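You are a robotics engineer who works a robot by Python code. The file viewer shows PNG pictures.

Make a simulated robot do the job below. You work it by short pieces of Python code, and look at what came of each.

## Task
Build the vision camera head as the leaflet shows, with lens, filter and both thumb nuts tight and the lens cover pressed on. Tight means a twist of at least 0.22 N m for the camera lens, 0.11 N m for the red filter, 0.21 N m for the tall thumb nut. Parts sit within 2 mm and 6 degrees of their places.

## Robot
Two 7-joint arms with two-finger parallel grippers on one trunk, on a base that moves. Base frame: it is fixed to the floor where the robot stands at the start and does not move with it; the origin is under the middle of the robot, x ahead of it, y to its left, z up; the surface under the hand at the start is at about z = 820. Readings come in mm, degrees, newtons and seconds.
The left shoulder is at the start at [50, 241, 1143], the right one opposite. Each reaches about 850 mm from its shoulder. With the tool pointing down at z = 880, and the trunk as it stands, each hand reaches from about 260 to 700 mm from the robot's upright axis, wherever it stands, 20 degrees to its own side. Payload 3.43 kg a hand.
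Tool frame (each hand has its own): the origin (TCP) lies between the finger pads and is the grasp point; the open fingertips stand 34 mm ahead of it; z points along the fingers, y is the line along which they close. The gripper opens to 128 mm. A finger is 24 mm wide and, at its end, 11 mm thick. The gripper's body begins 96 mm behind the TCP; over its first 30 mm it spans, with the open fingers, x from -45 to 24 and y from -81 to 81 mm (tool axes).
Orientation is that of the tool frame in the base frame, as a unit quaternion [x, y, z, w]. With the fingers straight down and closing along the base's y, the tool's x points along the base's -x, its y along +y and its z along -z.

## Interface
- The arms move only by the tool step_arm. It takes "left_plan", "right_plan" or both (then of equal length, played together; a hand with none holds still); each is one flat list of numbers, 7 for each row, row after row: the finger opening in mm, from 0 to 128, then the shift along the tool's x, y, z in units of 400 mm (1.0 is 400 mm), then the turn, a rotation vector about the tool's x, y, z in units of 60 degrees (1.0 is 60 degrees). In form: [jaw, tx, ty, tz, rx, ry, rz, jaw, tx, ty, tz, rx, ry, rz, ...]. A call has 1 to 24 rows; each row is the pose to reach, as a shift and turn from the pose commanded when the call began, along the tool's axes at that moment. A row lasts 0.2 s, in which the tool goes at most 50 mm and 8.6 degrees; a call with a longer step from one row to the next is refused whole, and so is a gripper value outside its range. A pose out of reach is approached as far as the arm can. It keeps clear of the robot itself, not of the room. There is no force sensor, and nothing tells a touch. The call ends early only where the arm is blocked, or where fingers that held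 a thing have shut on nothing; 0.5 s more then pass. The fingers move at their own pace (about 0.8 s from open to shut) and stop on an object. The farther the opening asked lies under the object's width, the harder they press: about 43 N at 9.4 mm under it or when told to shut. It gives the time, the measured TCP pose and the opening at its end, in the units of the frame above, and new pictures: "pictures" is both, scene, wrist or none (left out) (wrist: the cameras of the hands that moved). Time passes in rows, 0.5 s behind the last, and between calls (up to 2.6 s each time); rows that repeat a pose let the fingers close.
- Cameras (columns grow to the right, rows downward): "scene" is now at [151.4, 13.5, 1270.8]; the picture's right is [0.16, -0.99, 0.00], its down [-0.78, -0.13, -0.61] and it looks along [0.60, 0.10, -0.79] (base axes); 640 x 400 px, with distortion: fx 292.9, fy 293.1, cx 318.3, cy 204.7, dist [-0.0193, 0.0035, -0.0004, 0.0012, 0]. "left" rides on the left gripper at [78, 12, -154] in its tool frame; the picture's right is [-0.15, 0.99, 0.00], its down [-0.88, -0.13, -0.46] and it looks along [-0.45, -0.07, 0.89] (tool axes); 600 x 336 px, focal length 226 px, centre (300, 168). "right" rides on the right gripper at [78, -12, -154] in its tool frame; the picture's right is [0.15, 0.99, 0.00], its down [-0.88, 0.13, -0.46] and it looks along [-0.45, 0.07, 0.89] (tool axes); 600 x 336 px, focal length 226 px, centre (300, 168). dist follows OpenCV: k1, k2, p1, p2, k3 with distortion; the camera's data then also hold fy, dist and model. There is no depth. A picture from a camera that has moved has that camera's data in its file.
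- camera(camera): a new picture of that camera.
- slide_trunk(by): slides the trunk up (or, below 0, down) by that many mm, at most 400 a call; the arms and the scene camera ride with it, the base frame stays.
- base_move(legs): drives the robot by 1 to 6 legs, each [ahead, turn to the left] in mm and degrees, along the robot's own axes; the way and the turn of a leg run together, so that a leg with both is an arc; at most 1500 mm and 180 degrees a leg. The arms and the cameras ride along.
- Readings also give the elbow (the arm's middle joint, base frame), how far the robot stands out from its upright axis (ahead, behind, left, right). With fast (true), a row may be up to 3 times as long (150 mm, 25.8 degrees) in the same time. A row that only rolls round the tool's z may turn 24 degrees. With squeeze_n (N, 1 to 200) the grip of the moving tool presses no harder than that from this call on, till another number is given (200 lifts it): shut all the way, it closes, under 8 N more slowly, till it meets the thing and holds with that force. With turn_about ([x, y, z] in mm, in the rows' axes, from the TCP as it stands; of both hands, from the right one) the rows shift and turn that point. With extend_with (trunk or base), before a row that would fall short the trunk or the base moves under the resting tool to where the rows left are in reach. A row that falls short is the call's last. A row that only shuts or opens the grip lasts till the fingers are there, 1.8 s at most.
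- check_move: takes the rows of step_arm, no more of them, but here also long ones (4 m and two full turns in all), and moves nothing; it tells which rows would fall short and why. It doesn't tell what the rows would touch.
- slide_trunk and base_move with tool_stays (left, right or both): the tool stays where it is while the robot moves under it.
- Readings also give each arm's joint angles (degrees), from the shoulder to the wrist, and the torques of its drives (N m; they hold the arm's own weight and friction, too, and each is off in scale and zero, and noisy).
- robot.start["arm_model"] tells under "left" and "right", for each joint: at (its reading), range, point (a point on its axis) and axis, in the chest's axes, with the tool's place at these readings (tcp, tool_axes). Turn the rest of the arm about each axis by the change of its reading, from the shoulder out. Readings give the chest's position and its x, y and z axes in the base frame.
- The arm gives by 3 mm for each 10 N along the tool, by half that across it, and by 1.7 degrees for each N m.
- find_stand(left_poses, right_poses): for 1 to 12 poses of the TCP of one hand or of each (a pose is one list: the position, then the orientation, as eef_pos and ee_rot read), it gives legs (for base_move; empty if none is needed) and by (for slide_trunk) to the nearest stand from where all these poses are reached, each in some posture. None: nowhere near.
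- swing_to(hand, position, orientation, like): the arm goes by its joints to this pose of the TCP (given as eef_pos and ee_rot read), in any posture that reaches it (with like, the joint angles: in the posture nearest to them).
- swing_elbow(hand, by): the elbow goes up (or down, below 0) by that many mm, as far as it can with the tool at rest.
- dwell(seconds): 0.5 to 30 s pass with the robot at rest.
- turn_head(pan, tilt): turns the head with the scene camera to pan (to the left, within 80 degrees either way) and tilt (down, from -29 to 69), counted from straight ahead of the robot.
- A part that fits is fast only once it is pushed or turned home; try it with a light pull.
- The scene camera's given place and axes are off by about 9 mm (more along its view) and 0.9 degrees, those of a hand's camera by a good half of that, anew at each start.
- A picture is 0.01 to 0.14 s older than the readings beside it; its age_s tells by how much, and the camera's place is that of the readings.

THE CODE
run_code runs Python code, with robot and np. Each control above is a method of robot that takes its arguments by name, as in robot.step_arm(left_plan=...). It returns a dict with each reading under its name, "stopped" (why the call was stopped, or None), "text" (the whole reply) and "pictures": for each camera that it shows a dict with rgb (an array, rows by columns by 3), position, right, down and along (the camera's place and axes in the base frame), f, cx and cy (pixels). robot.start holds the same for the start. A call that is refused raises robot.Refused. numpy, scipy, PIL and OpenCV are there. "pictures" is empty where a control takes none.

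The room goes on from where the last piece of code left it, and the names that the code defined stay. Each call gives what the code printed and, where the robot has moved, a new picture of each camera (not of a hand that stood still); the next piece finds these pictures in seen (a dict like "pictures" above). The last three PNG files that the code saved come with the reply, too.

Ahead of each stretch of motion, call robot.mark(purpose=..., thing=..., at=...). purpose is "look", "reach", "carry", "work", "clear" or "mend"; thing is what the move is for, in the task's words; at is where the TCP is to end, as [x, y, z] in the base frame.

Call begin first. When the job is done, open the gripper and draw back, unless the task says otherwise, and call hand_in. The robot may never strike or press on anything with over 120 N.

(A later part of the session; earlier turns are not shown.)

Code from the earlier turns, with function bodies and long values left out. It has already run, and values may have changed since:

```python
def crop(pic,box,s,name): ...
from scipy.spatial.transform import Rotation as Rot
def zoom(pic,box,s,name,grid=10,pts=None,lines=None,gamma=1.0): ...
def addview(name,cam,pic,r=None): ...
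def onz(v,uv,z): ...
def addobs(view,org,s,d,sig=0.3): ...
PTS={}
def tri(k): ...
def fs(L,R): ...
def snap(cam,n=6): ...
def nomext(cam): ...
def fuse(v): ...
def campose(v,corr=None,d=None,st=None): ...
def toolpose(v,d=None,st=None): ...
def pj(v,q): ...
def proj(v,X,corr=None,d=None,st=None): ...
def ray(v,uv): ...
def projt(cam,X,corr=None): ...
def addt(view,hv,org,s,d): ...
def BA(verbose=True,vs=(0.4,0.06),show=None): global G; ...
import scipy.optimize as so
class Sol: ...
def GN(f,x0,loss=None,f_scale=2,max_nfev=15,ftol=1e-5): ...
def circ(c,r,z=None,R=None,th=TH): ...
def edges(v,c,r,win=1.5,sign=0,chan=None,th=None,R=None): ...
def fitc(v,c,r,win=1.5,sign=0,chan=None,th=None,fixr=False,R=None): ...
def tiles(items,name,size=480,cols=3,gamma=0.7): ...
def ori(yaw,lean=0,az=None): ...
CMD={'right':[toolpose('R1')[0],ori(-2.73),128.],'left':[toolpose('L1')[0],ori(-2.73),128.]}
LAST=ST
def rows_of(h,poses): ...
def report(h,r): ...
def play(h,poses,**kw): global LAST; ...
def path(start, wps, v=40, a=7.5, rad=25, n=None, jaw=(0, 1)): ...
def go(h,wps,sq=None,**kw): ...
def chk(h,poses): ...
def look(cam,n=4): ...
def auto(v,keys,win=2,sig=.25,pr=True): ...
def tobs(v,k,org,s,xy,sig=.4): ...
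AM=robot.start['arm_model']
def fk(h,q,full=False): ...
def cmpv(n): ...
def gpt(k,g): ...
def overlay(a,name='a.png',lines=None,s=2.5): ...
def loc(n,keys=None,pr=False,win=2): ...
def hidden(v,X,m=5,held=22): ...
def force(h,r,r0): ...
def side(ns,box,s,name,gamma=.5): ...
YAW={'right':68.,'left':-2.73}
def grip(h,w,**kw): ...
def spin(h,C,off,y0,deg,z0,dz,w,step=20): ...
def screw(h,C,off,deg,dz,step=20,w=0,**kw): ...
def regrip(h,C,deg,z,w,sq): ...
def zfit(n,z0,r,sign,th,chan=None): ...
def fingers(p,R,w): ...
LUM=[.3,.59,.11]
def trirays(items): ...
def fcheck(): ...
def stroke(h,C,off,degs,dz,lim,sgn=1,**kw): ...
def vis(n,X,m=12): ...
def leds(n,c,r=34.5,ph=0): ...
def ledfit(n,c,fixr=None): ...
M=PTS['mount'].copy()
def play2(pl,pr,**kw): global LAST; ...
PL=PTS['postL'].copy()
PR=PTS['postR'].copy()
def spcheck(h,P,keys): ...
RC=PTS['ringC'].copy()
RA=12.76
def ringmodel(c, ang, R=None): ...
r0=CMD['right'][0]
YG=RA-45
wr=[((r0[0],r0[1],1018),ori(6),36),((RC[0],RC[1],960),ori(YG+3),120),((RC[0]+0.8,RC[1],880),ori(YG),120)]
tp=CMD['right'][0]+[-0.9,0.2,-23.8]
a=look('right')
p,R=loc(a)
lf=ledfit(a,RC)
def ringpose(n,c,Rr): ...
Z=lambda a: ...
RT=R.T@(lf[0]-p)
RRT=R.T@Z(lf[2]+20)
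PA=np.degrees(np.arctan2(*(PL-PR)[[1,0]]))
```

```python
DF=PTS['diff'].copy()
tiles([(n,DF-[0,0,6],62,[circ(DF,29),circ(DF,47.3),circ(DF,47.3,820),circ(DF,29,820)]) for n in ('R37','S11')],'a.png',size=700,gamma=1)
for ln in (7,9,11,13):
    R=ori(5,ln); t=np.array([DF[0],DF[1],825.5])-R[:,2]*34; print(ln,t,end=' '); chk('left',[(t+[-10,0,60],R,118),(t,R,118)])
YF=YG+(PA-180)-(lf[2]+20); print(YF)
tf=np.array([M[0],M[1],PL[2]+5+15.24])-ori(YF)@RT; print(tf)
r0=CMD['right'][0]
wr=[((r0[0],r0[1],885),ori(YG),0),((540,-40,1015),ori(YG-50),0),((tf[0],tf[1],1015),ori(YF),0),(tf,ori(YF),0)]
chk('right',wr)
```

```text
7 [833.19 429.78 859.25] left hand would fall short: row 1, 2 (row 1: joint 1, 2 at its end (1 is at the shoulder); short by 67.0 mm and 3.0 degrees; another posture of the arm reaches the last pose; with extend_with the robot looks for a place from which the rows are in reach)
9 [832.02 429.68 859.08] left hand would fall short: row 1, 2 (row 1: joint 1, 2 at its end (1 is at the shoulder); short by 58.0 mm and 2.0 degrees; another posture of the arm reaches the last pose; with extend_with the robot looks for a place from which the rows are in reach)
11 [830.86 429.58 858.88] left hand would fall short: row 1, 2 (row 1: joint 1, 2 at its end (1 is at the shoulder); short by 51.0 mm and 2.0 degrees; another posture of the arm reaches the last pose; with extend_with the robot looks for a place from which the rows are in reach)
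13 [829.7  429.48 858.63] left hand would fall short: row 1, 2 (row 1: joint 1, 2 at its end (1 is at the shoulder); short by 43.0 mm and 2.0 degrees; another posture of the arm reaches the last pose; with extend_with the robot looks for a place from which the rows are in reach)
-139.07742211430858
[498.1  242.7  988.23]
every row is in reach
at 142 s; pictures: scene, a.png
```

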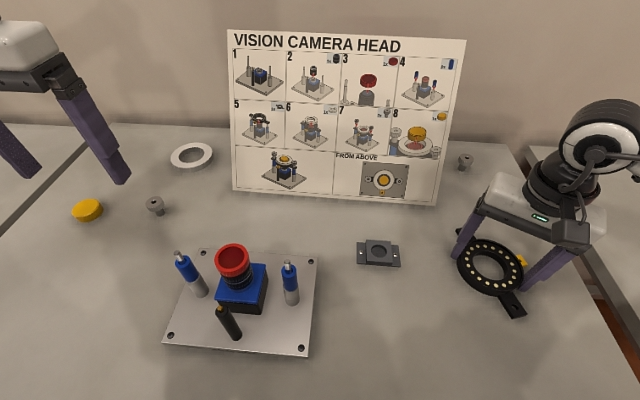

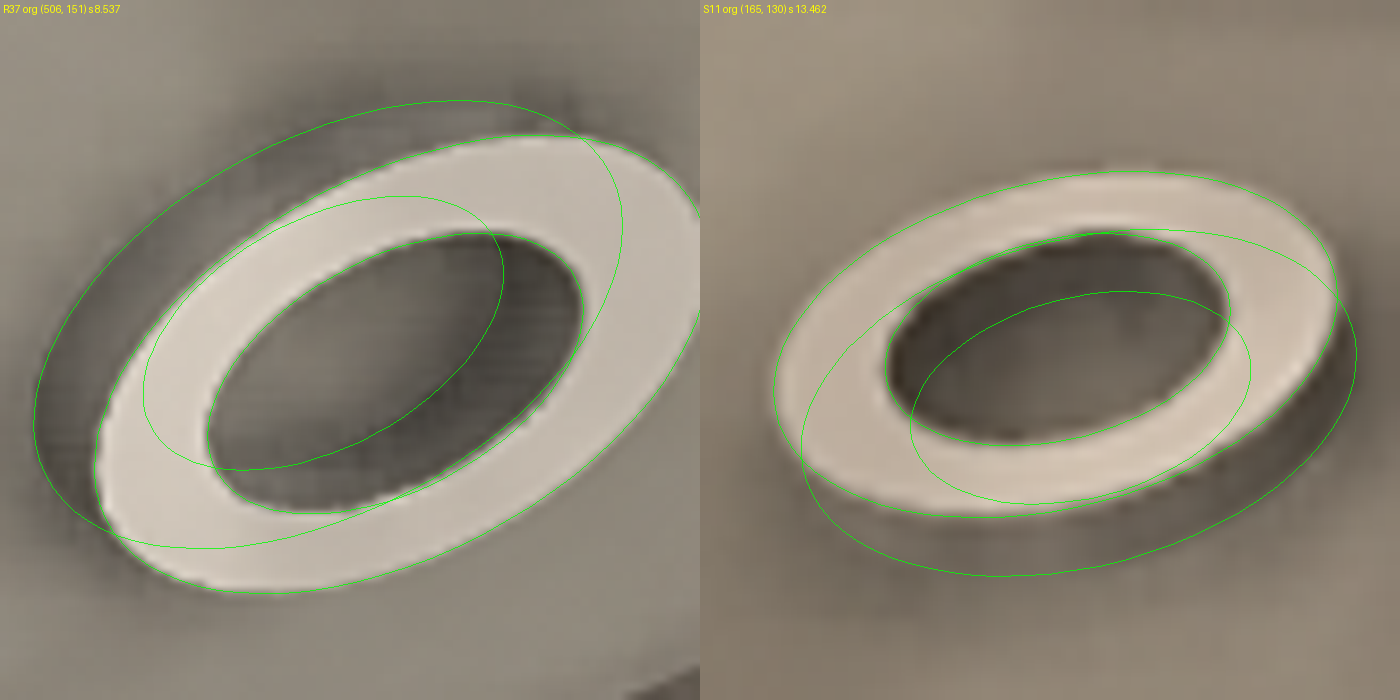

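```python
robot.mark(purpose="carry", thing="ring light", at=[tf[0],tf[1],959.7])
tf=tf+[0,-1.2,0]
wr=[((r0[0],r0[1],885),ori(YG),0),((540,-40,1015),ori(YG-45),0),((tf[0],tf[1],1015),ori(YF+1),0),(tf,ori(YF+.2),0)]
go('right',wr,rad=22); YAW['right']=YF+.2
def ringcheck(keys=None):
    a=look('right'); p,R=loc(a,keys); c,Rr=ringpose(a,p+R@RT,R@RRT); u=c-Rr[:,2]*15.24
    e=np.degrees(Rot.from_matrix(Rr@Z(PA-180).T).as_rotvec()); print('   underside-M',u-M,'z',u[2],'rot',e); return a,u,Rr,e
a,u,Rr,e=ringcheck(['NL','FL'])
overlay(a,lines=ringmodel(u,0,Rr),s=2.5)
b=look('left'); loc(b,['NL','FL']); s=look('scene'); loc(s,['NL','NR'])
tiles([(v,u,105,ringmodel(u,0,Rr)) for v in (b,s)],'b.png',size=750)
```

```text
right t 145.6 stop None cmd [498.1  241.5  988.23] err [-1.4   1.3   3.07] rot err [ 0.15 -0.07 -0.16] yaw -139.0 w 99.4
    q [112.6, -9.0, -97.0, 83.5, -66.5, 82.5, 45.7] tau [12.62, 2.82, 5.95, -3.12, 0.12, 0.13, -0.01]
R48 tool [497.36 242.66 991.08] -cmd [-0.74  1.16  2.85] [ 0.17 -0.09 -0.12] NL:0.1 FL:0.0
   ring 17 [-0.08  0.05  0.11 -0.03  0.01  0.02] rms 0.15
   underside-M [-0.78  0.08 61.69] z 953.5317442202016 rot [ 0.01 -0.02  0.31]
L17 tool [ 580.17  450.75 1037.66] -cmd [ 0.17  0.75 -2.34] [-0.    0.09 -0.03] NL:0.0 FL:0.1
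S19 [ 0.01 -0.11  0.03  0.01  0.01  0.01] NL:0.1 NR:0.0
at 146 s; pictures: scene, right, a.png, b.png
```

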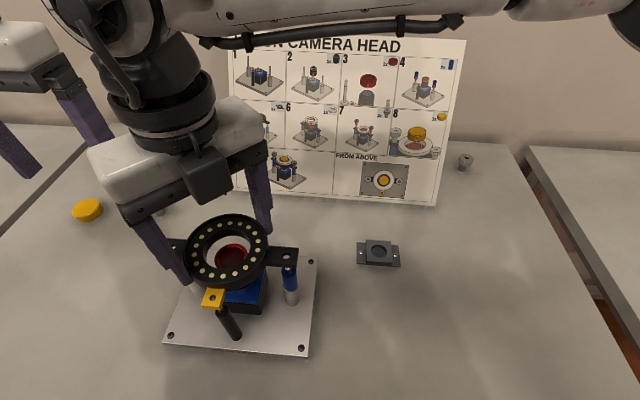

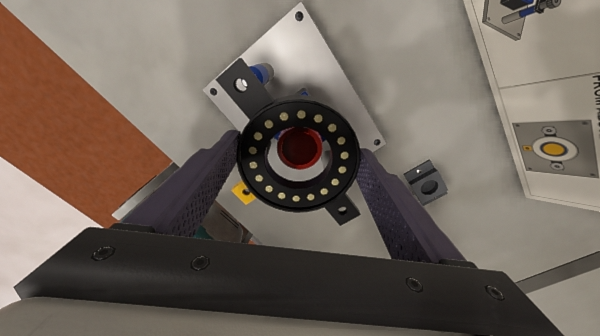

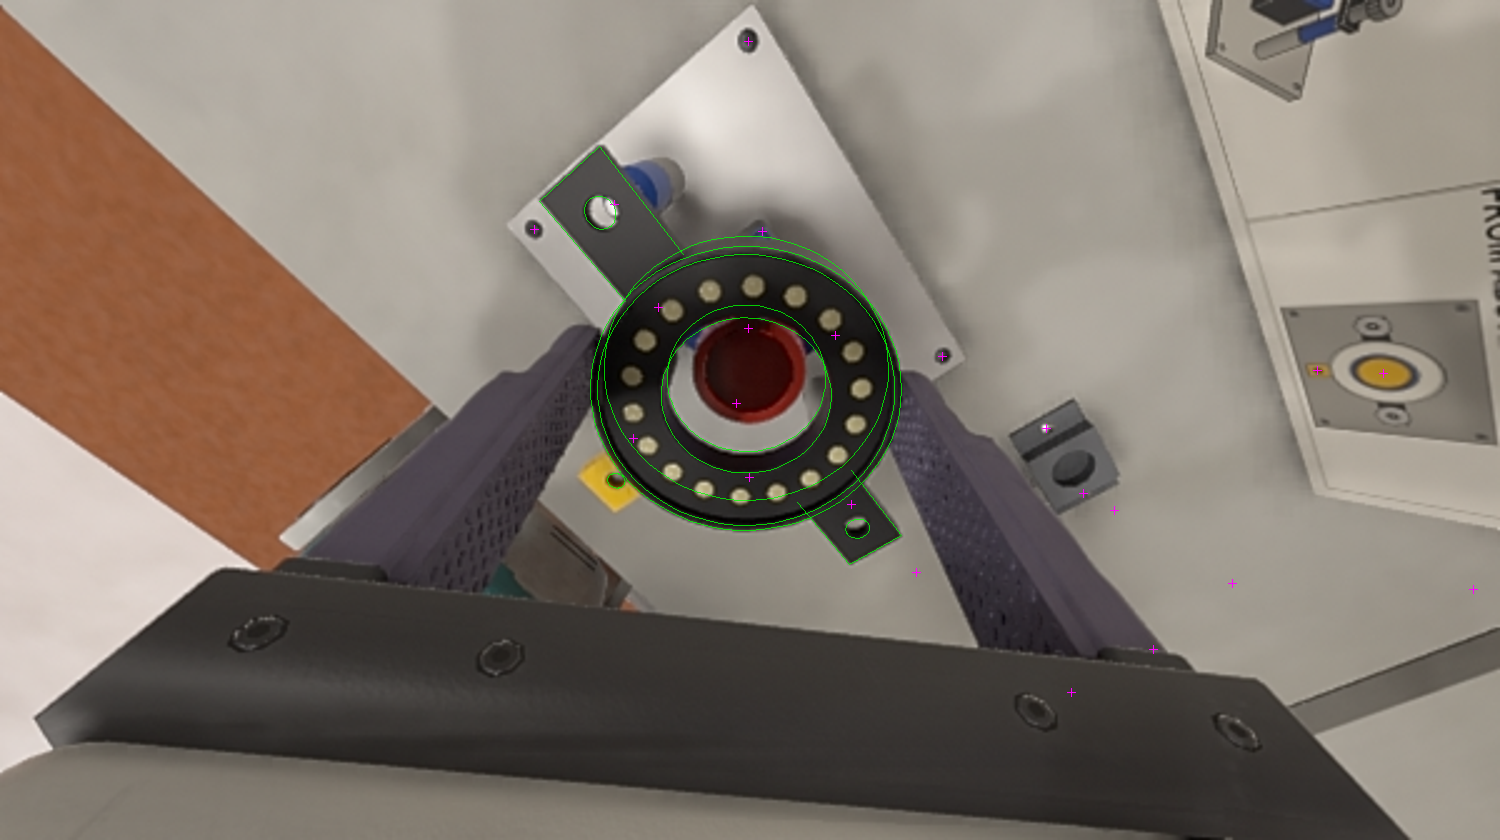

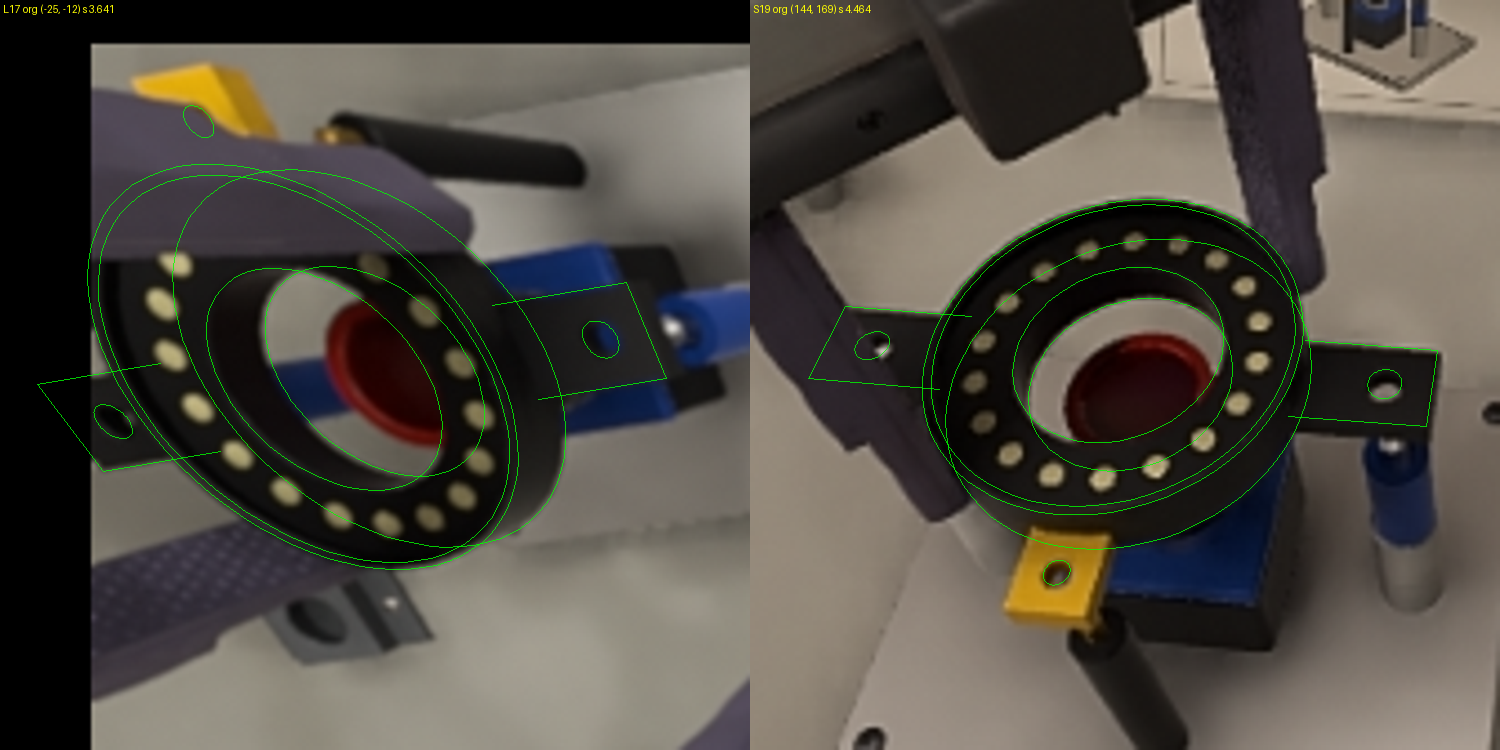

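```python
y=YAW['right']-0.3
go('right',[(CMD['right'][0]+[0.9,-0.1,-5.5],ori(y),0)],v=4); REF=LAST
a,u,Rr,e=ringcheck(['NL','FL','FR']); d=u-M
assert np.hypot(*d[:2])<1.2 and abs(e[2])<.5
y-=e[2]*.7
go('right',[(CMD['right'][0]+[-d[0]*.8,-d[1]*.8,-9],ori(y),0)],v=4); force('right',LAST,REF)
a,u,Rr,e=ringcheck(['NL','FL']); d=u-M
assert u[2]<941.5 and np.abs(e).max()<1
go('right',[(CMD['right'][0]+[-d[0]*.7,-d[1]*.7,921.2-u[2]],ori(y),0)],v=6); force('right',LAST,REF); YAW['right']=y
a,u,Rr,e=ringcheck(['NL','FL'])
b=look('left'); loc(b,['NL','FL']); s=look('scene'); loc(s,['NL','NR'])
tiles([(v,u,105,[]) for v in (b,s)],'b.png',size=750)
```

```text
right t 146.6 stop None cmd [499.   241.4  982.73] err [-0.7   0.9   0.97] rot err [ 0.25 -0.03 -0.22] yaw -139.4 w 99.4
    q [112.0, -9.0, -97.7, 83.7, -67.0, 81.8, 46.1] tau [12.9, 3.13, 5.85, -2.58, -0.09, -0.07, 0.1]
R49 tool [498.92 242.07 983.99] -cmd [-0.09  0.67  1.26] [ 0.13 -0.05 -0.22] NL:0.0 FL:0.1 FR:0.0
   ring 17 [-0.08  0.04  0.08  0.01  0.03  0.02] rms 0.13
   underside-M [ 0.73 -0.52 54.58] z 946.4157748093763 rot [ 0.01  0.04 -0.09]
right t 147.6 stop None cmd [498.42 241.81 973.73] err [ 0.08  0.39 -0.13] rot err [ 0.25 -0.03 -0.28] yaw -139.4 w 99.4
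    q [111.3, -9.0, -98.5, 84.2, -67.7, 80.8, 46.5] tau [12.56, 2.41, 5.92, -2.55, -0.07, -0.06, 0.06]
    F on tool (chest axes) [ 0.23 -0.13  0.43] dtau [-0.34 -0.72  0.07  0.03  0.02  0.01 -0.04]
R50 tool [498.53 242.06 974.3 ] -cmd [0.11 0.25 0.57] [ 0.13  0.03 -0.26] NL:0.0 FL:0.1
   ring 17 [-0.08  0.04  0.08  0.03  0.05  0.01] rms 0.13
   underside-M [ 0.29 -0.53 44.89] z 936.7248733933595 rot [ 0.03  0.14 -0.08]
right t 148.5 stop None cmd [498.21 242.18 958.2 ] err [-1.81  0.12  2.4 ] rot err [ 0.19 -0.17 -0.17] yaw -139.3 w 99.5
    q [110.0, -9.4, -99.8, 84.7, -68.9, 79.3, 46.9] tau [11.19, 2.67, 4.25, -1.89, 0.04, 0.06, 0.17]
    F on tool (chest axes) [0.45 0.58 5.1 ] dtau [-1.71 -0.46 -1.6   0.69  0.13  0.13  0.07]
R51 tool [497.83 242.56 959.38] -cmd [-0.39  0.37  1.18] [ 0.17 -0.15 -0.2 ] NL:0.1 FL:0.1
   ring 17 [-0.06  0.06  0.14 -0.05  0.11  0.01] rms 0.06
   underside-M [-0.28 -0.01 30.02] z 921.8605999894959 rot [-0.01  0.02 -0.02]
L18 tool [ 579.82  450.56 1038.25] -cmd [-0.18  0.56 -1.75] [ 0.06  0.05 -0.02] NL:0.1 FL:0.1
S20 [-0.01 -0.11  0.06  0.01  0.    0.01] NL:0.1 NR:0.1
at 149 s; pictures: scene, right, b.png
```

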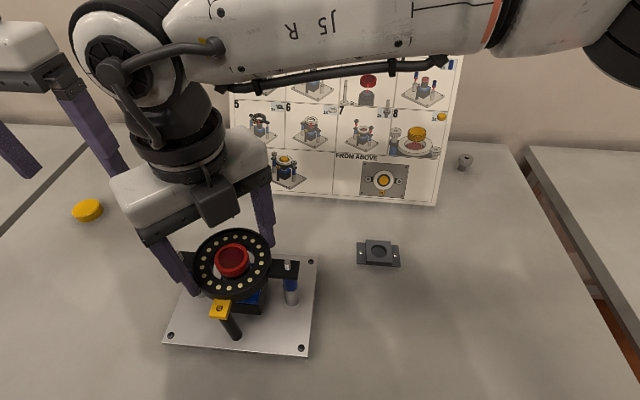

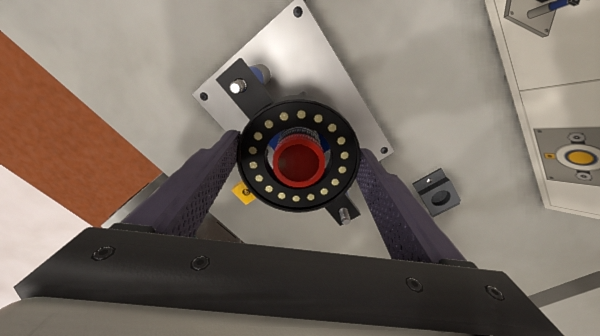

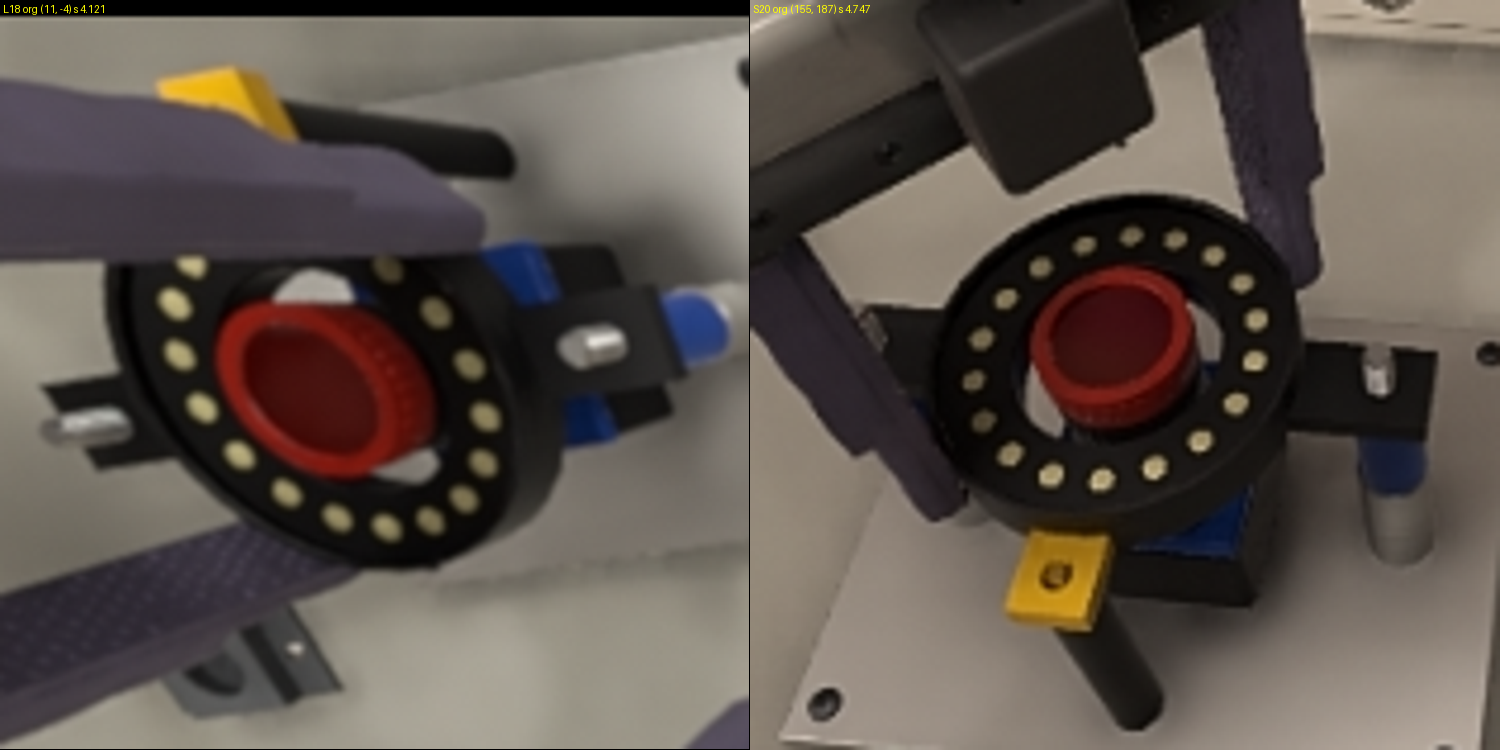

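```python
RINGC=u.copy()
CH=np.array([139.3,133.9,1143.3]); CR=Z(-2.83)
def ik(h,p,R,q0):
    lo,hi=np.array(AM[h]['range']).T; q0=np.array(q0,float)
    def f(q):
        pp,RR=fk(h,q); return np.r_[CH+CR@pp-p,300*Rot.from_matrix(CR@RR@R.T).as_rotvec(),0.01*(q-q0)]
    s=so.least_squares(f,np.clip(q0,lo+2.1,hi-2.1),bounds=(lo+2,hi-2)); return s.x,np.linalg.norm(s.fun[:6])
q0=np.array(LAST['left_joint angles'])
for ln in (8,10,12):
    R=ori(5,ln); t=np.array([DF[0],DF[1],826])-R[:,2]*34; print(ln,ik('left',t,R,[90,20,-90,30,90,-90,0]))
for t,R in (((720,460,980),ori(5,5)),((800,440,940),ori(5,10))):
    q1,e=ik('left',np.array(t),R,[95,40,-85,70,100,-90,20]); print(q1,e)
    for s in np.linspace(0,1,9):
        pp,RR,ax,pt=fk('left',q0+(q1-q0)*s,True); print('  ',CH+CR@pp,(CR@RR)[:,2],'elbow',CH+CR@pt[3])
NR_=PTS['nutR'].copy()
for ln in (8,10,12):
    R=ori(-8,ln); t=np.array([NR_[0],NR_[1],842])-R[:,2]*34; print(ln,ik('right',t,R,[90,20,-90,30,-90,90,-100]))
```

```text
8 (array([ 85.25,  20.86, -90.18,  26.13,  87.87, -77.4 ,  13.39]), np.float64(0.0008087198707208066))
10 (array([ 85.07,  25.1 , -90.3 ,  34.75,  86.32, -75.45,  18.04]), np.float64(0.001960774807535335))
12 (array([ 84.84,  28.27, -90.33,  41.21,  84.67, -73.57,  21.65]), np.float64(0.002503511616131725))
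[ 98.04  48.89 -89.61  74.17  90.6  -93.46  33.08] 0.0007513046386746537
   [ 579.32  450.28 1037.49] [-0.  0. -1.] elbow [ 330.51  617.2  1284.02]
   [ 575.31  543.14 1047.7 ] [ 0.07 -0.03 -1.  ] elbow [ 274.77  648.19 1265.7 ]
   [ 561.25  604.43 1028.77] [ 0.12 -0.1  -0.99] elbow [ 238.26  669.62 1225.39]
   [557.29 626.3  988.94] [ 0.13 -0.21 -0.97] elbow [ 228.54  680.13 1174.99]
   [572.56 610.94 946.42] [ 0.12 -0.3  -0.95] elbow [ 246.83  679.24 1128.63]
   [603.92 569.79 918.18] [ 0.08 -0.35 -0.93] elbow [ 287.72  667.41 1099.36]
   [642.66 519.94 913.  ] [ 0.03 -0.33 -0.94] elbow [ 340.51  645.93 1096.19]
   [682.19 479.01 932.92] [ 0.03 -0.2  -0.98] elbow [ 391.79  616.68 1122.2 ]
   [720. 460. 980.] [ 0.09  0.01 -1.  ] elbow [ 428.45  581.82 1174.06]
[ 93.79  35.73 -91.73  53.64  87.84 -83.2   25.91] 0.0008346624706852263
   [ 579.32  450.28 1037.49] [-0.  0. -1.] elbow [ 330.51  617.2  1284.02]
   [ 584.86  555.2  1043.52] [ 0.1  -0.06 -0.99] elbow [ 273.47  652.05 1257.42]
   [ 575.92  626.7  1012.53] [ 0.16 -0.15 -0.97] elbow [ 239.13  673.88 1207.52]
   [577.47 650.61 954.88] [ 0.19 -0.27 -0.95] elbow [ 235.58  681.02 1148.39]
   [601.09 627.71 894.82] [ 0.17 -0.37 -0.91] elbow [ 263.24  673.07 1096.43]
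   [642.87 573.14 854.76] [ 0.12 -0.42 -0.9 ] elbow [ 314.72  650.99 1066.18]
   [692.97 510.31 846.04] [ 0.07 -0.38 -0.92] elbow [ 376.8   616.85 1066.79]
   [745.86 461.64 872.37] [ 0.07 -0.23 -0.97] elbow [ 433.87  573.48 1099.98]
   [800. 440. 940.] [ 0.17  0.02 -0.98] elbow [ 471.74  523.97 1160.1 ]
8 (array([  86.87,   16.37,  -90.43,   23.41,  -91.71,   78.9 , -167.56]), np.float64(0.00748001718106408))
10 (array([  86.84,   21.08,  -90.86,   33.01,  -92.94,   76.88, -162.45]), np.float64(0.0033722320445167785))
12 (array([  86.81,   24.44,  -91.31,   39.85,  -94.2 ,   74.87, -158.66]), np.float64(0.0021186937689908016))
at 149 s; pictures: none, as the robot has not moved
```

```python
r0=CMD['right'][0]; y=YAW['right']
robot.mark(purpose="clear", thing="ring light", at=[560,-20,1020])
ps=[(r0+[0,0,.5],ori(y),116)]*3
ps+=path(ps[-1],[((r0[0],r0[1],1020),ori(y),116),((560,-20,1020),ori(-12),56)],rad=22,a=8)
play('right',ps); YAW['right']=-12.
robot.mark(purpose="reach", thing="white diffuser", at=[831,430,860])
t=np.array([670,460,1050.]); R=ori(5,5); q1,e=ik('left',t,R,[95,55,-75,80,100,-100,20]); print(q1,e)
try:
    r=robot.swing_to(hand='left',position=list(t),orientation=list(Rot.from_matrix(R).as_quat()),like=[float(x) for x in q1]); LAST=r
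    CMD['left']=[t,R,118]; report('left',r); print(r['text'])
except robot.Refused as e: print('refused',e)
```

```text
right t 153.8 stop None cmd [ 560.  -20. 1020.] err [-1.7  1.6 -2.2] rot err [0.24 0.09 0.18] yaw -11.8 w 57.3
    q [103.2, 35.6, -85.6, 104.1, -76.4, 98.7, -100.9] tau [12.83, -0.63, 5.64, -1.46, -0.01, 0.14, 0.1]
[  99.9    54.1   -78.45   84.63   90.9  -106.1    38.66] 0.0006886894256631662
left t 158.7 stop None cmd [ 670.  460. 1050.] err [-0.9 -0.2  1.3] rot err [ 0.01  0.07 -0.07] yaw 4.9 w 118.4
    q [98.5, 53.9, -76.5, 84.7, 90.0, -106.9, 38.9] tau [11.41, -1.79, 6.92, -0.85, -0.13, 0.03, 0.03]
time_s: 158.7
left_eef_pos: [669.1, 459.8, 1051.3]
left_ee_rot: [-0.043, 0.998, 0.002, 0.043]
left_width: 118.4
left_joint angles: [98.5, 53.9, -76.5, 84.7, 90.0, -106.9, 38.9]
left_joint torques: [11.41, -1.79, 6.92, -0.85, -0.13, 0.03, 0.03]
left_elbow: [408.7, 599.9, 1178.8]
right_eef_pos: [558.3, -18.2, 1017.6]
right_ee_rot: [0.106, 0.994, 0.002, -0.001]
right_width: 57.3
right_joint angles: [103.2, 35.6, -85.9, 104.2, -76.5, 98.5, -100.7]
right_joint torques: [13.08, 0.31, 5.79, -1.48, 0.06, 0.03, 0.07]
right_elbow: [427.1, -285.2, 1208.6]
trunk travel left (down, up): [-315.0, 86.0]
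robot x, y, heading: [138.0, 133.4, -2.7]
stands out: [552.0, 280.0, 546.0, 465.0]
chest position: [138.7, 134.8, 1144.2]
chest axes: [[0.9988, -0.0495, 0.0], [0.0495, 0.9988, 0.0], [0.0, 0.0, 1.0]]
head pan, tilt: [2.9, 47.9]
at 159 s; pictures: scene, right, left
```

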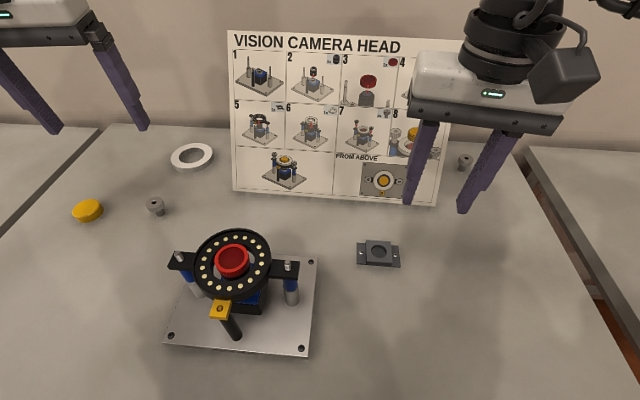

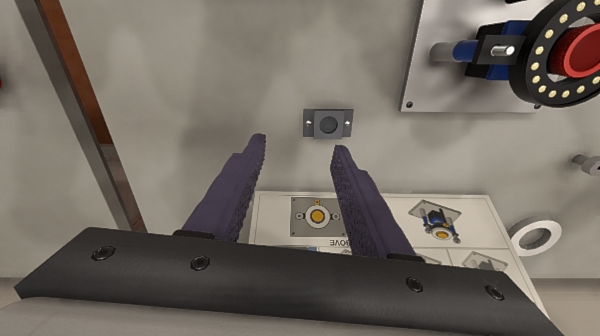

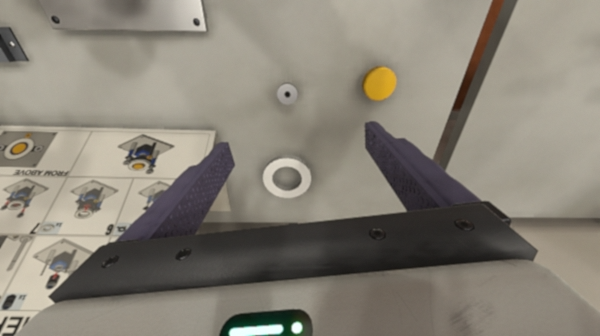

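```python
b=look('left'); loc(b,['FL','FR']); s=look('scene'); loc(s,['NL','NR','FR']); a=look('right'); loc(a,['FR'])
print(ringpose(s,RINGC+[0,0,15.24],Z(PA-180))[0]-M)
print(fitc(b,DF,29,3,1,LUM),fitc(b,DF,47.3,3,-1,LUM))
BL=onz(s,(232.5,190.5),822); BR=onz(s,(435,205.5),822); print(BL,BR,onz(b,(216,130),822))
ex=(BL-BR)/np.linalg.norm(BL-BR)
for uv,B in (((227,29.5),BL),((466,40),BR)):
    p,d=ray(s,uv); print('top',p+d*((B-p)@ex)/(d@ex))
print('stand',onz('R39',(456,157),820),onz('R39',(342,25),820))
for ln in (7,8,9,10):
    R=ori(5,ln); t=np.array([DF[0],DF[1],825.5])-R[:,2]*34; print(ln,t,end=' '); chk('left',[(t+[-25,5,70],R,118),(t+[0,0,18],R,118),(t,R,118)])
```

```text
L19 tool [ 670.21  459.82 1050.73] -cmd [ 0.21 -0.18  0.73] [ 0.08 -0.    0.03] FL:0.1 FR:0.2
S21 [-0.   -0.13 -0.    0.01  0.    0.01] NL:0.1 NR:0.0 FR:0.1
R52 tool [ 558.64  -18.3  1018.53] -cmd [-1.36  1.7  -1.47] [ 0.22  0.06 -0.17] FR:0.0
   ring 18 [-0.4  -0.2   0.47 -0.04 -0.03 -0.15] rms 0.06
[-0.68 -0.21 45.73]
(array([837.82, 429.7 , 833.  ]), np.float64(28.61), 0.2, 60) (array([838.31, 429.68, 833.  ]), np.float64(47.61), 0.19, 60)
[733.36 313.89 822.  ] [ 698.87 -107.27  822.  ] [732.64 312.83 822.  ]
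top [ 885.85  301.4  1083.54]
top [ 849.05 -119.57 1083.58]
stand [ 888.18 -121.78  820.  ] [ 704.42 -105.34  820.  ]
7 [833.19 429.78 859.25] every row is in reach
8 [832.61 429.73 859.17] every row is in reach
9 [832.02 429.68 859.08] every row is in reach
10 [831.44 429.63 858.98] every row is in reach
at 159 s; pictures: scene
```

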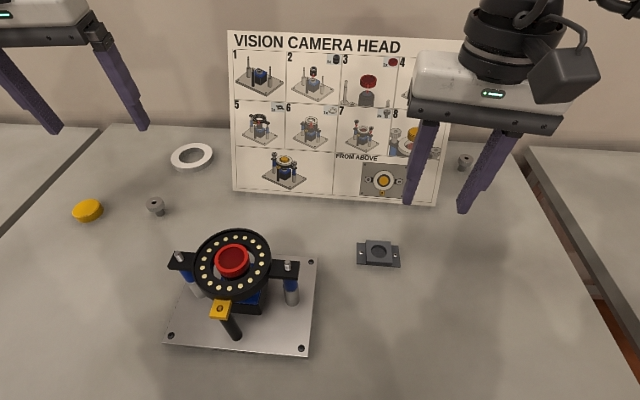

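```python
RL=ori(5,8); tg=np.array([DF[0]+.3,DF[1]-.2,826.3])-RL[:,2]*34
go('left',[(tg+[-12,3,75],RL,116),(tg+[0,0,14],RL,116)],v=36,rad=30)
b=look('left'); p,R=loc(b,[])
def diffit(n,c,R=None):
    f1=fitc(n,c,29,3,1,LUM,R=R); f2=fitc(n,f1[0],47.3,2,-1,LUM,R=R); print('   diff',f1,f2); return (f1[0]+f2[0])/2
c=diffit(b,DF); tip=p+R[:,2]*34; print('centre - tip',c-tip,tip)
overlay(b,lines=[circ(c,29),circ(c,47.3),circ(c,47.3,820)],s=2)
```

```text
left t 161.0 stop None cmd [832.91 429.53 873.97] err [-1.11 -0.43  0.53] rot err [-0.12  0.08 -0.07] yaw 4.9 w 118.4
    q [83.8, 21.4, -78.4, 27.8, 77.3, -81.5, 13.9] tau [14.8, -0.16, 3.59, 1.22, -0.09, 0.25, 0.12]
L20 tool [832.31 428.85 874.83] -cmd [-0.6  -0.69  0.86] [-0.13  0.09 -0.03] 
   diff (array([837.14, 429.9 , 833.  ]), np.float64(29.09), 0.18, 59) (array([837.48, 429.93, 833.  ]), np.float64(47.48), 0.08, 59)
centre - tip [ 0.34  0.74 -8.15] [836.97 429.18 841.15]
at 161 s; pictures: scene, left, a.png
```

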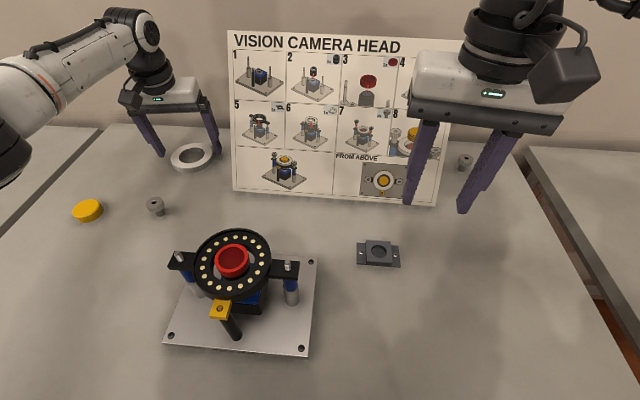

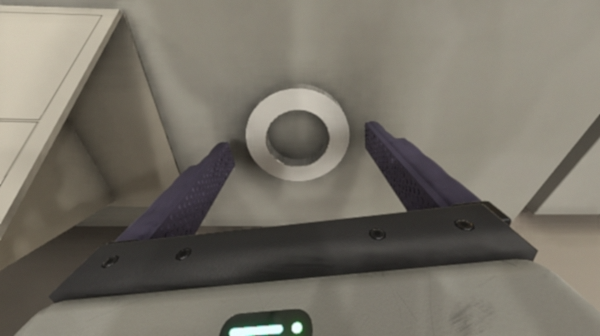

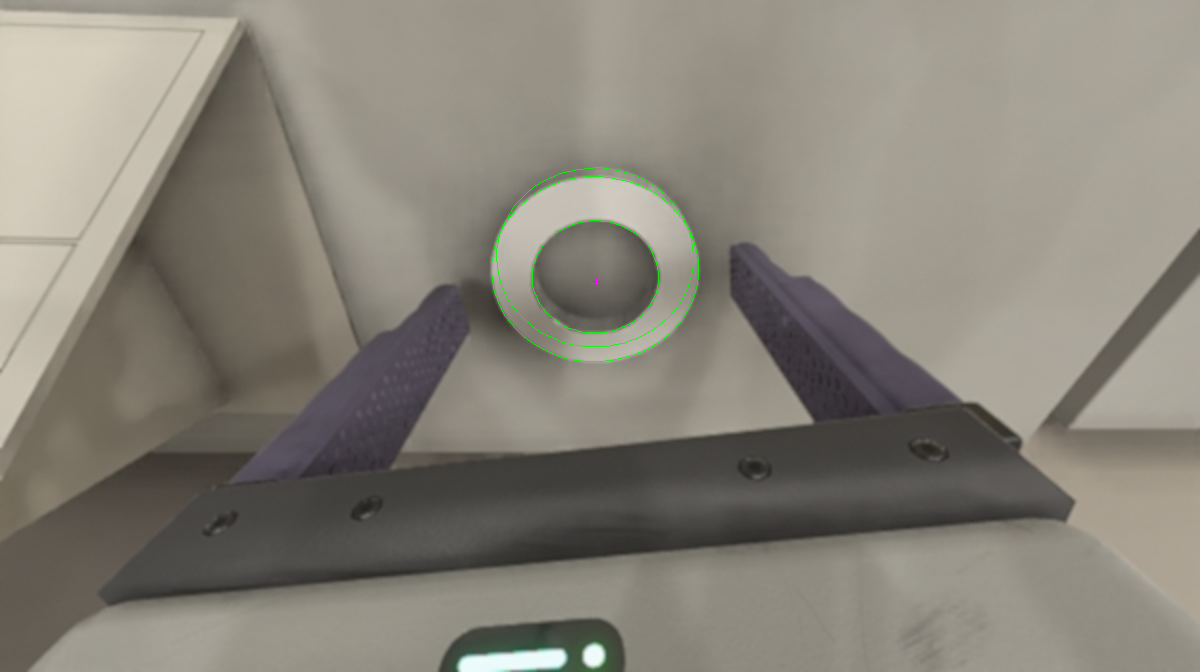

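```python
tp=CMD['left'][0]+[0.5,0.7,-14.9]
play('left',path(CMD['left'],[(tp,RL,116)],v=9)+[(tp,RL,0)],squeeze_n=18)
b=look('left'); p,R=loc(b,[]); c=diffit(b,c); tip=p+R[:,2]*34; print('centre - tip',c-tip,tip)
def discpose(n,c,Rr,specs):
    c=np.array(c,float)
    for w in (2,1.2):
        E=[edges(n,c+Rr[:,2]*dz,r,w,sg,ch,th,R=Rr) for r,dz,sg,ch,th in specs]
        def f(x):
            R2=Rot.from_rotvec(np.radians([x[3],x[4],0])).as_matrix()@Rr; res=[]
            for e,(r,dz,sg,ch,th) in zip(E,specs):
                cc=c+x[:3]+R2[:,2]*dz; p,d=ray(n,e); X=p+d*(((cc-p)@R2[:,2])/(d@R2[:,2]))[:,None]; res.append(np.linalg.norm(X-cc,axis=1)-r)
            return np.concatenate(res)
        s=so.least_squares(f,np.zeros(5),loss='cauchy',f_scale=.2); c=c+s.x[:3]; Rr=Rot.from_rotvec(np.radians([s.x[3],s.x[4],0])).as_matrix()@Rr
    print('   disc',n,c,'tilt',np.degrees(Rr[:2,2]),'med',np.median(np.abs(s.fun)).round(2)); return c,Rr
DSP=[(29.05,0,1,LUM,np.arange(0,360,4)),(47.45,0,-1,LUM,np.arange(0,360,3))]
discpose('L20',c,np.eye(3),DSP); discpose(b,c,np.eye(3),DSP)
DT=R.T@(c-p); DRT=R.T@np.eye(3); DG=b; print(DT)
assert 90<LAST['left_width']<97
RF=ori(-45,8); tf=np.array([RINGC[0],RINGC[1],949.9+4+7])-RF@DT; l0=CMD['left'][0]
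wl=[(l0+[0,0,30],RL,0),((700,430,1010),ori(-10,8),0),((tf[0],tf[1],1015),RF,0),(tf,RF,0)]
chk('left',wl+[(tf-[0,0,12],RF,0)])
```

```text
left t 164.0 stop None cmd [833.41 430.23 859.07] err [-1.31  0.57 -1.07] rot err [-0.13  0.19  0.05] yaw 5.0 w 93.0
    q [82.4, 20.4, -78.0, 25.6, 77.0, -79.9, 12.8] tau [16.38, -0.41, 3.56, 0.66, -0.03, 0.12, 0.04]
L21 tool [833.4  430.32 858.5 ] -cmd [-0.01  0.09 -0.57] [-0.15  0.19 -0.02] 
   diff (array([837.57, 430.63, 833.  ]), np.float64(29.05), 0.11, 59) (array([837.97, 430.59, 833.  ]), np.float64(47.52), 0.15, 60)
centre - tip [-0.23 -0.03  8.19] [838.   430.64 824.81]
   disc L20 [837.33 429.92 833.13] tilt [-0.07 -0.08] med 0.14
   disc L21 [837.74 430.56 833.11] tilt [-0.27 -0.36] med 0.17
[-0.88 -0.03 25.86]
every row is in reach
at 164 s; pictures: scene, left
```

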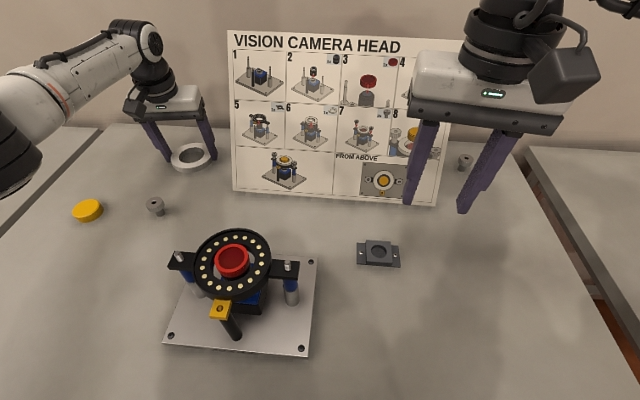

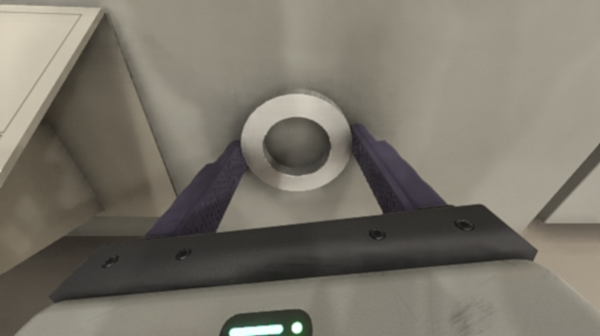

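```python
robot.mark(purpose="carry", thing="white diffuser", at=[tf[0],tf[1],tf[2]-10])
go('left',wl,rad=25); YAW['left']=-45.
def dcheck():
    b=look('left'); p,R=loc(b,['NL','FL','NR']); c,Rr=discpose(b,p+R@DT,R@DRT,DSP); u=c-13*Rr[:,2]; print('   in tool',R.T@(c-p),'underside-ring',u-RINGC,'rigid',p+R@(DT-13*DRT[:,2])-RINGC); return b,c,Rr,u
b,c,Rr,u=dcheck()
s=look('scene'); loc(s,['NL','NR','FR']); a=look('right'); loc(a,['FR'])
L=[circ(c,29,R=Rr),circ(c,47.4,R=Rr),circ(u,47.4,R=Rr)]
overlay(b,lines=L+ringmodel(RINGC,PA-180)[5:],s=2.5)
tiles([(v,u,90,L) for v in (s,a)],'b.png',size=750)
```

```text
left t 167.2 stop None cmd [492.95 244.43 986.38] err [0.05 0.67 0.72] rot err [-0.18  0.25 -0.08] yaw -45.1 w 93.0
    q [92.3, 43.6, -75.6, 128.8, 96.1, -95.6, 43.5] tau [9.34, -1.24, 6.36, -2.02, -0.17, 0.14, 0.08]
L22 tool [494.02 244.98 987.43] -cmd [1.07 0.54 1.05] [-0.07  0.15 -0.11] FL:0.1 NR:0.1
   disc L22 [497.06 241.8  962.3 ] tilt [0.02 0.29] med 0.13
   in tool [-0.89 -0.02 25.5 ] underside-ring [ 0.97  0.48 27.44] rigid [ 1.01  0.48 27.08]
S22 [-0.06 -0.11 -0.01  0.01 -0.    0.01] NL:0.1 NR:0.1 FR:0.1
R53 tool [ 558.59  -18.52 1019.43] -cmd [-1.41  1.48 -0.57] [ 0.24  0.06 -0.17] FR:0.1
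at 167 s; pictures: scene, left, a.png, b.png
```

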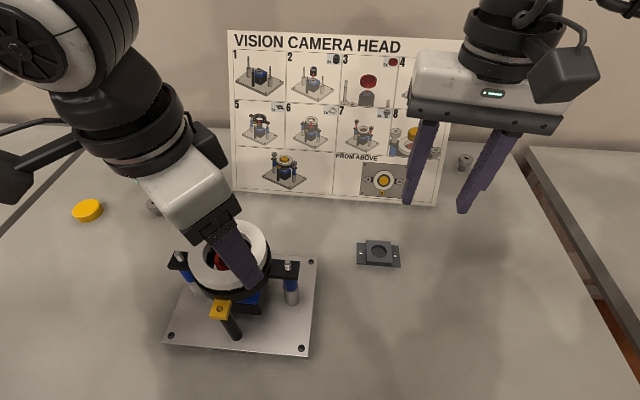

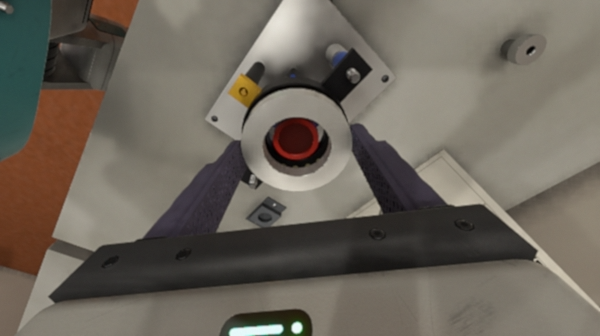

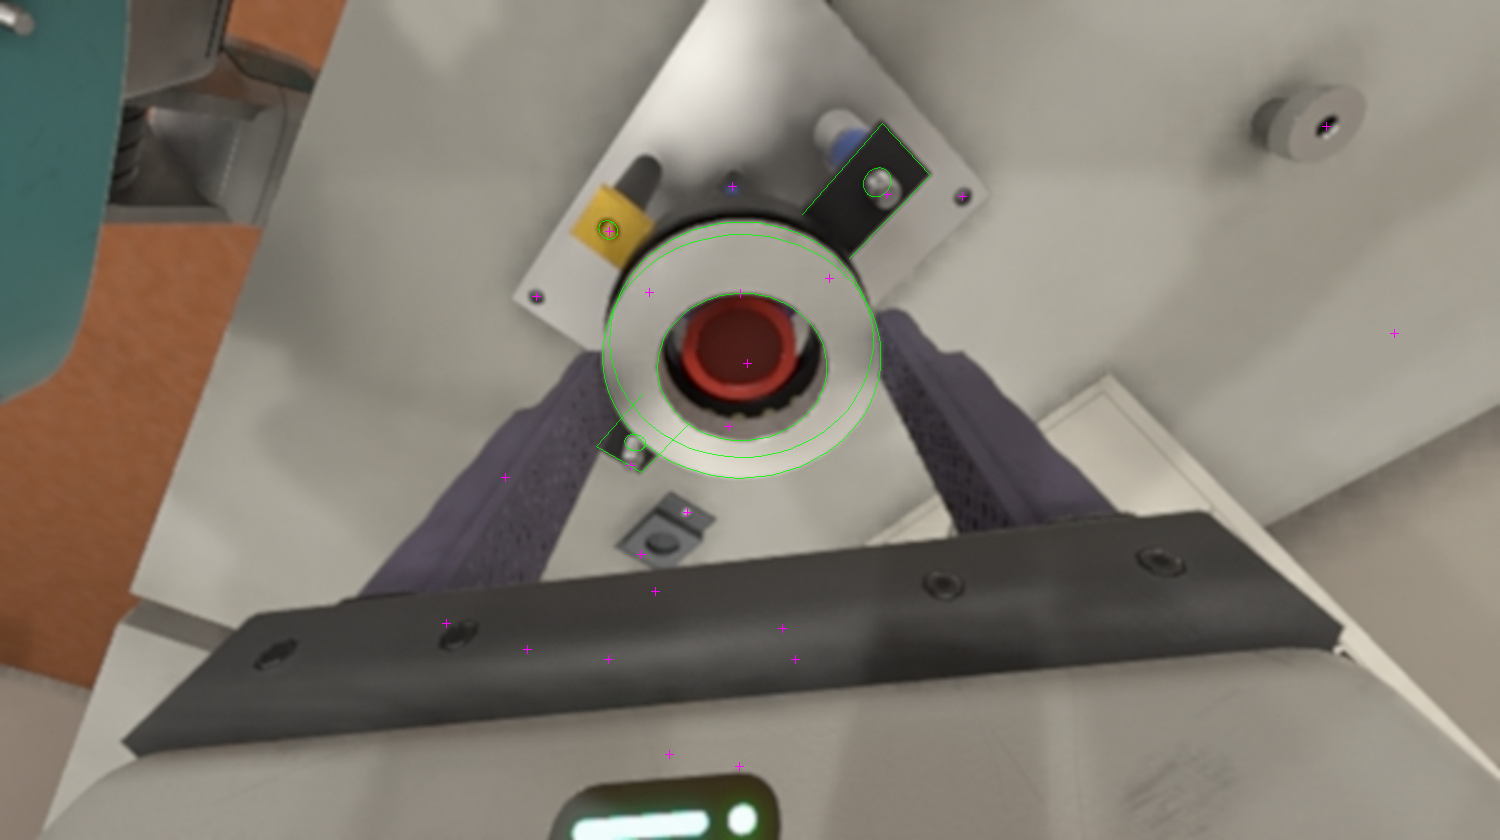

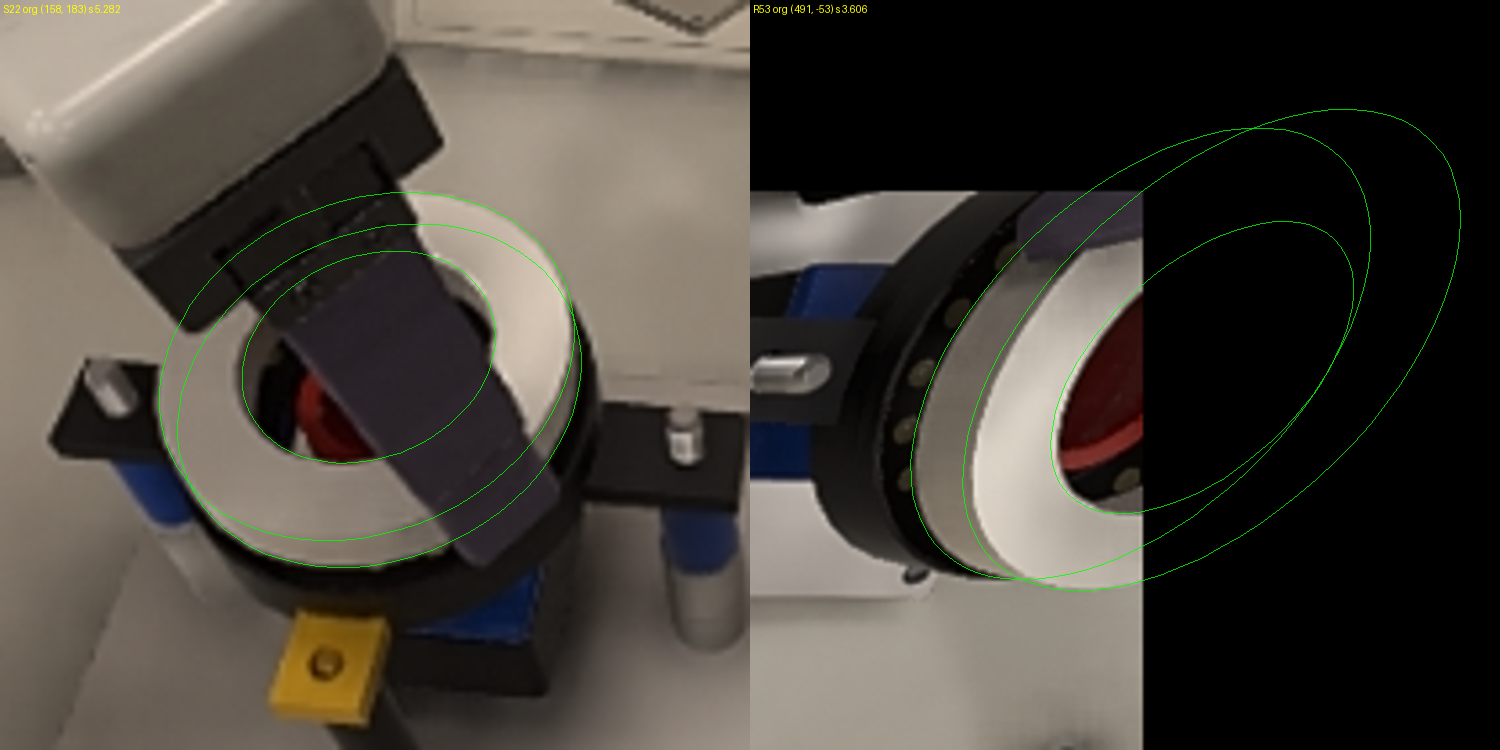

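```python
for n in ('R47','R51'):
    p,R=toolpose(n); cc=p+R@RT+[0,0,3.76]; y=np.degrees(np.arctan2(-R[0,1],R[1,1])); print(n,fitc(n,cc,48,1.2,1,LUM,th=y+np.arange(-120,120,3)),cc)
it=[]
for n in ('R51','R48','S21','S20','L18','L22','R52'):
    f=fitc(n,np.r_[M[:2],944.3],16.4,2,1,LUM); print(n,f[0]-M,f[1:]); it.append((n,f[0],1))
print(trirays(it[:5])-M)
print(ledfit('S21',RINGC+[0,0,15.24])[0]-M,ledfit('S20',RINGC+[0,0,15.24])[0]-M,ledfit('R52',RINGC+[0,0,15.24])[0]-M)
tiles([('R51',RINGC+[-35,-30,17],25,[]),('R3',PTS['ringC']+[20,-45,0],25,[]),('R52',RINGC+[20,-40,17],25,[])],'a.png',gamma=.35)
```

```text
R47 (array([ 554.98, -159.61,  839.  ]), np.float64(47.39), 0.09, 72) [ 555.06 -159.64  839.  ]
R51 (array([496.13, 241.27, 940.72]), np.float64(47.33), 0.1, 71) [496.15 241.19 940.72]
R51 [-0.19  0.08 52.46] (np.float64(16.48), 0.11, 60)
R48 [-0.02 -0.31 52.46] (np.float64(16.32), 0.12, 51)
S21 [ 0.37  0.24 52.46] (np.float64(16.55), 0.13, 60)
S20 [ 0.1   0.13 52.46] (np.float64(16.36), 0.22, 60)
L18 [ 0.   -0.61 52.46] (np.float64(15.97), 0.21, 60)
L22 [ 0.   -0.28 52.46] (np.float64(16.35), 0.2, 56)
R52 [ 0.37  0.33 52.46] (np.float64(16.47), 0.09, 36)
[-0.    0.01 52.95]
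[-0.39 -0.05 45.26] [-0.4  -0.07 45.26] [-0.13 -0.18 45.26]
at 167 s; pictures: a.png
```

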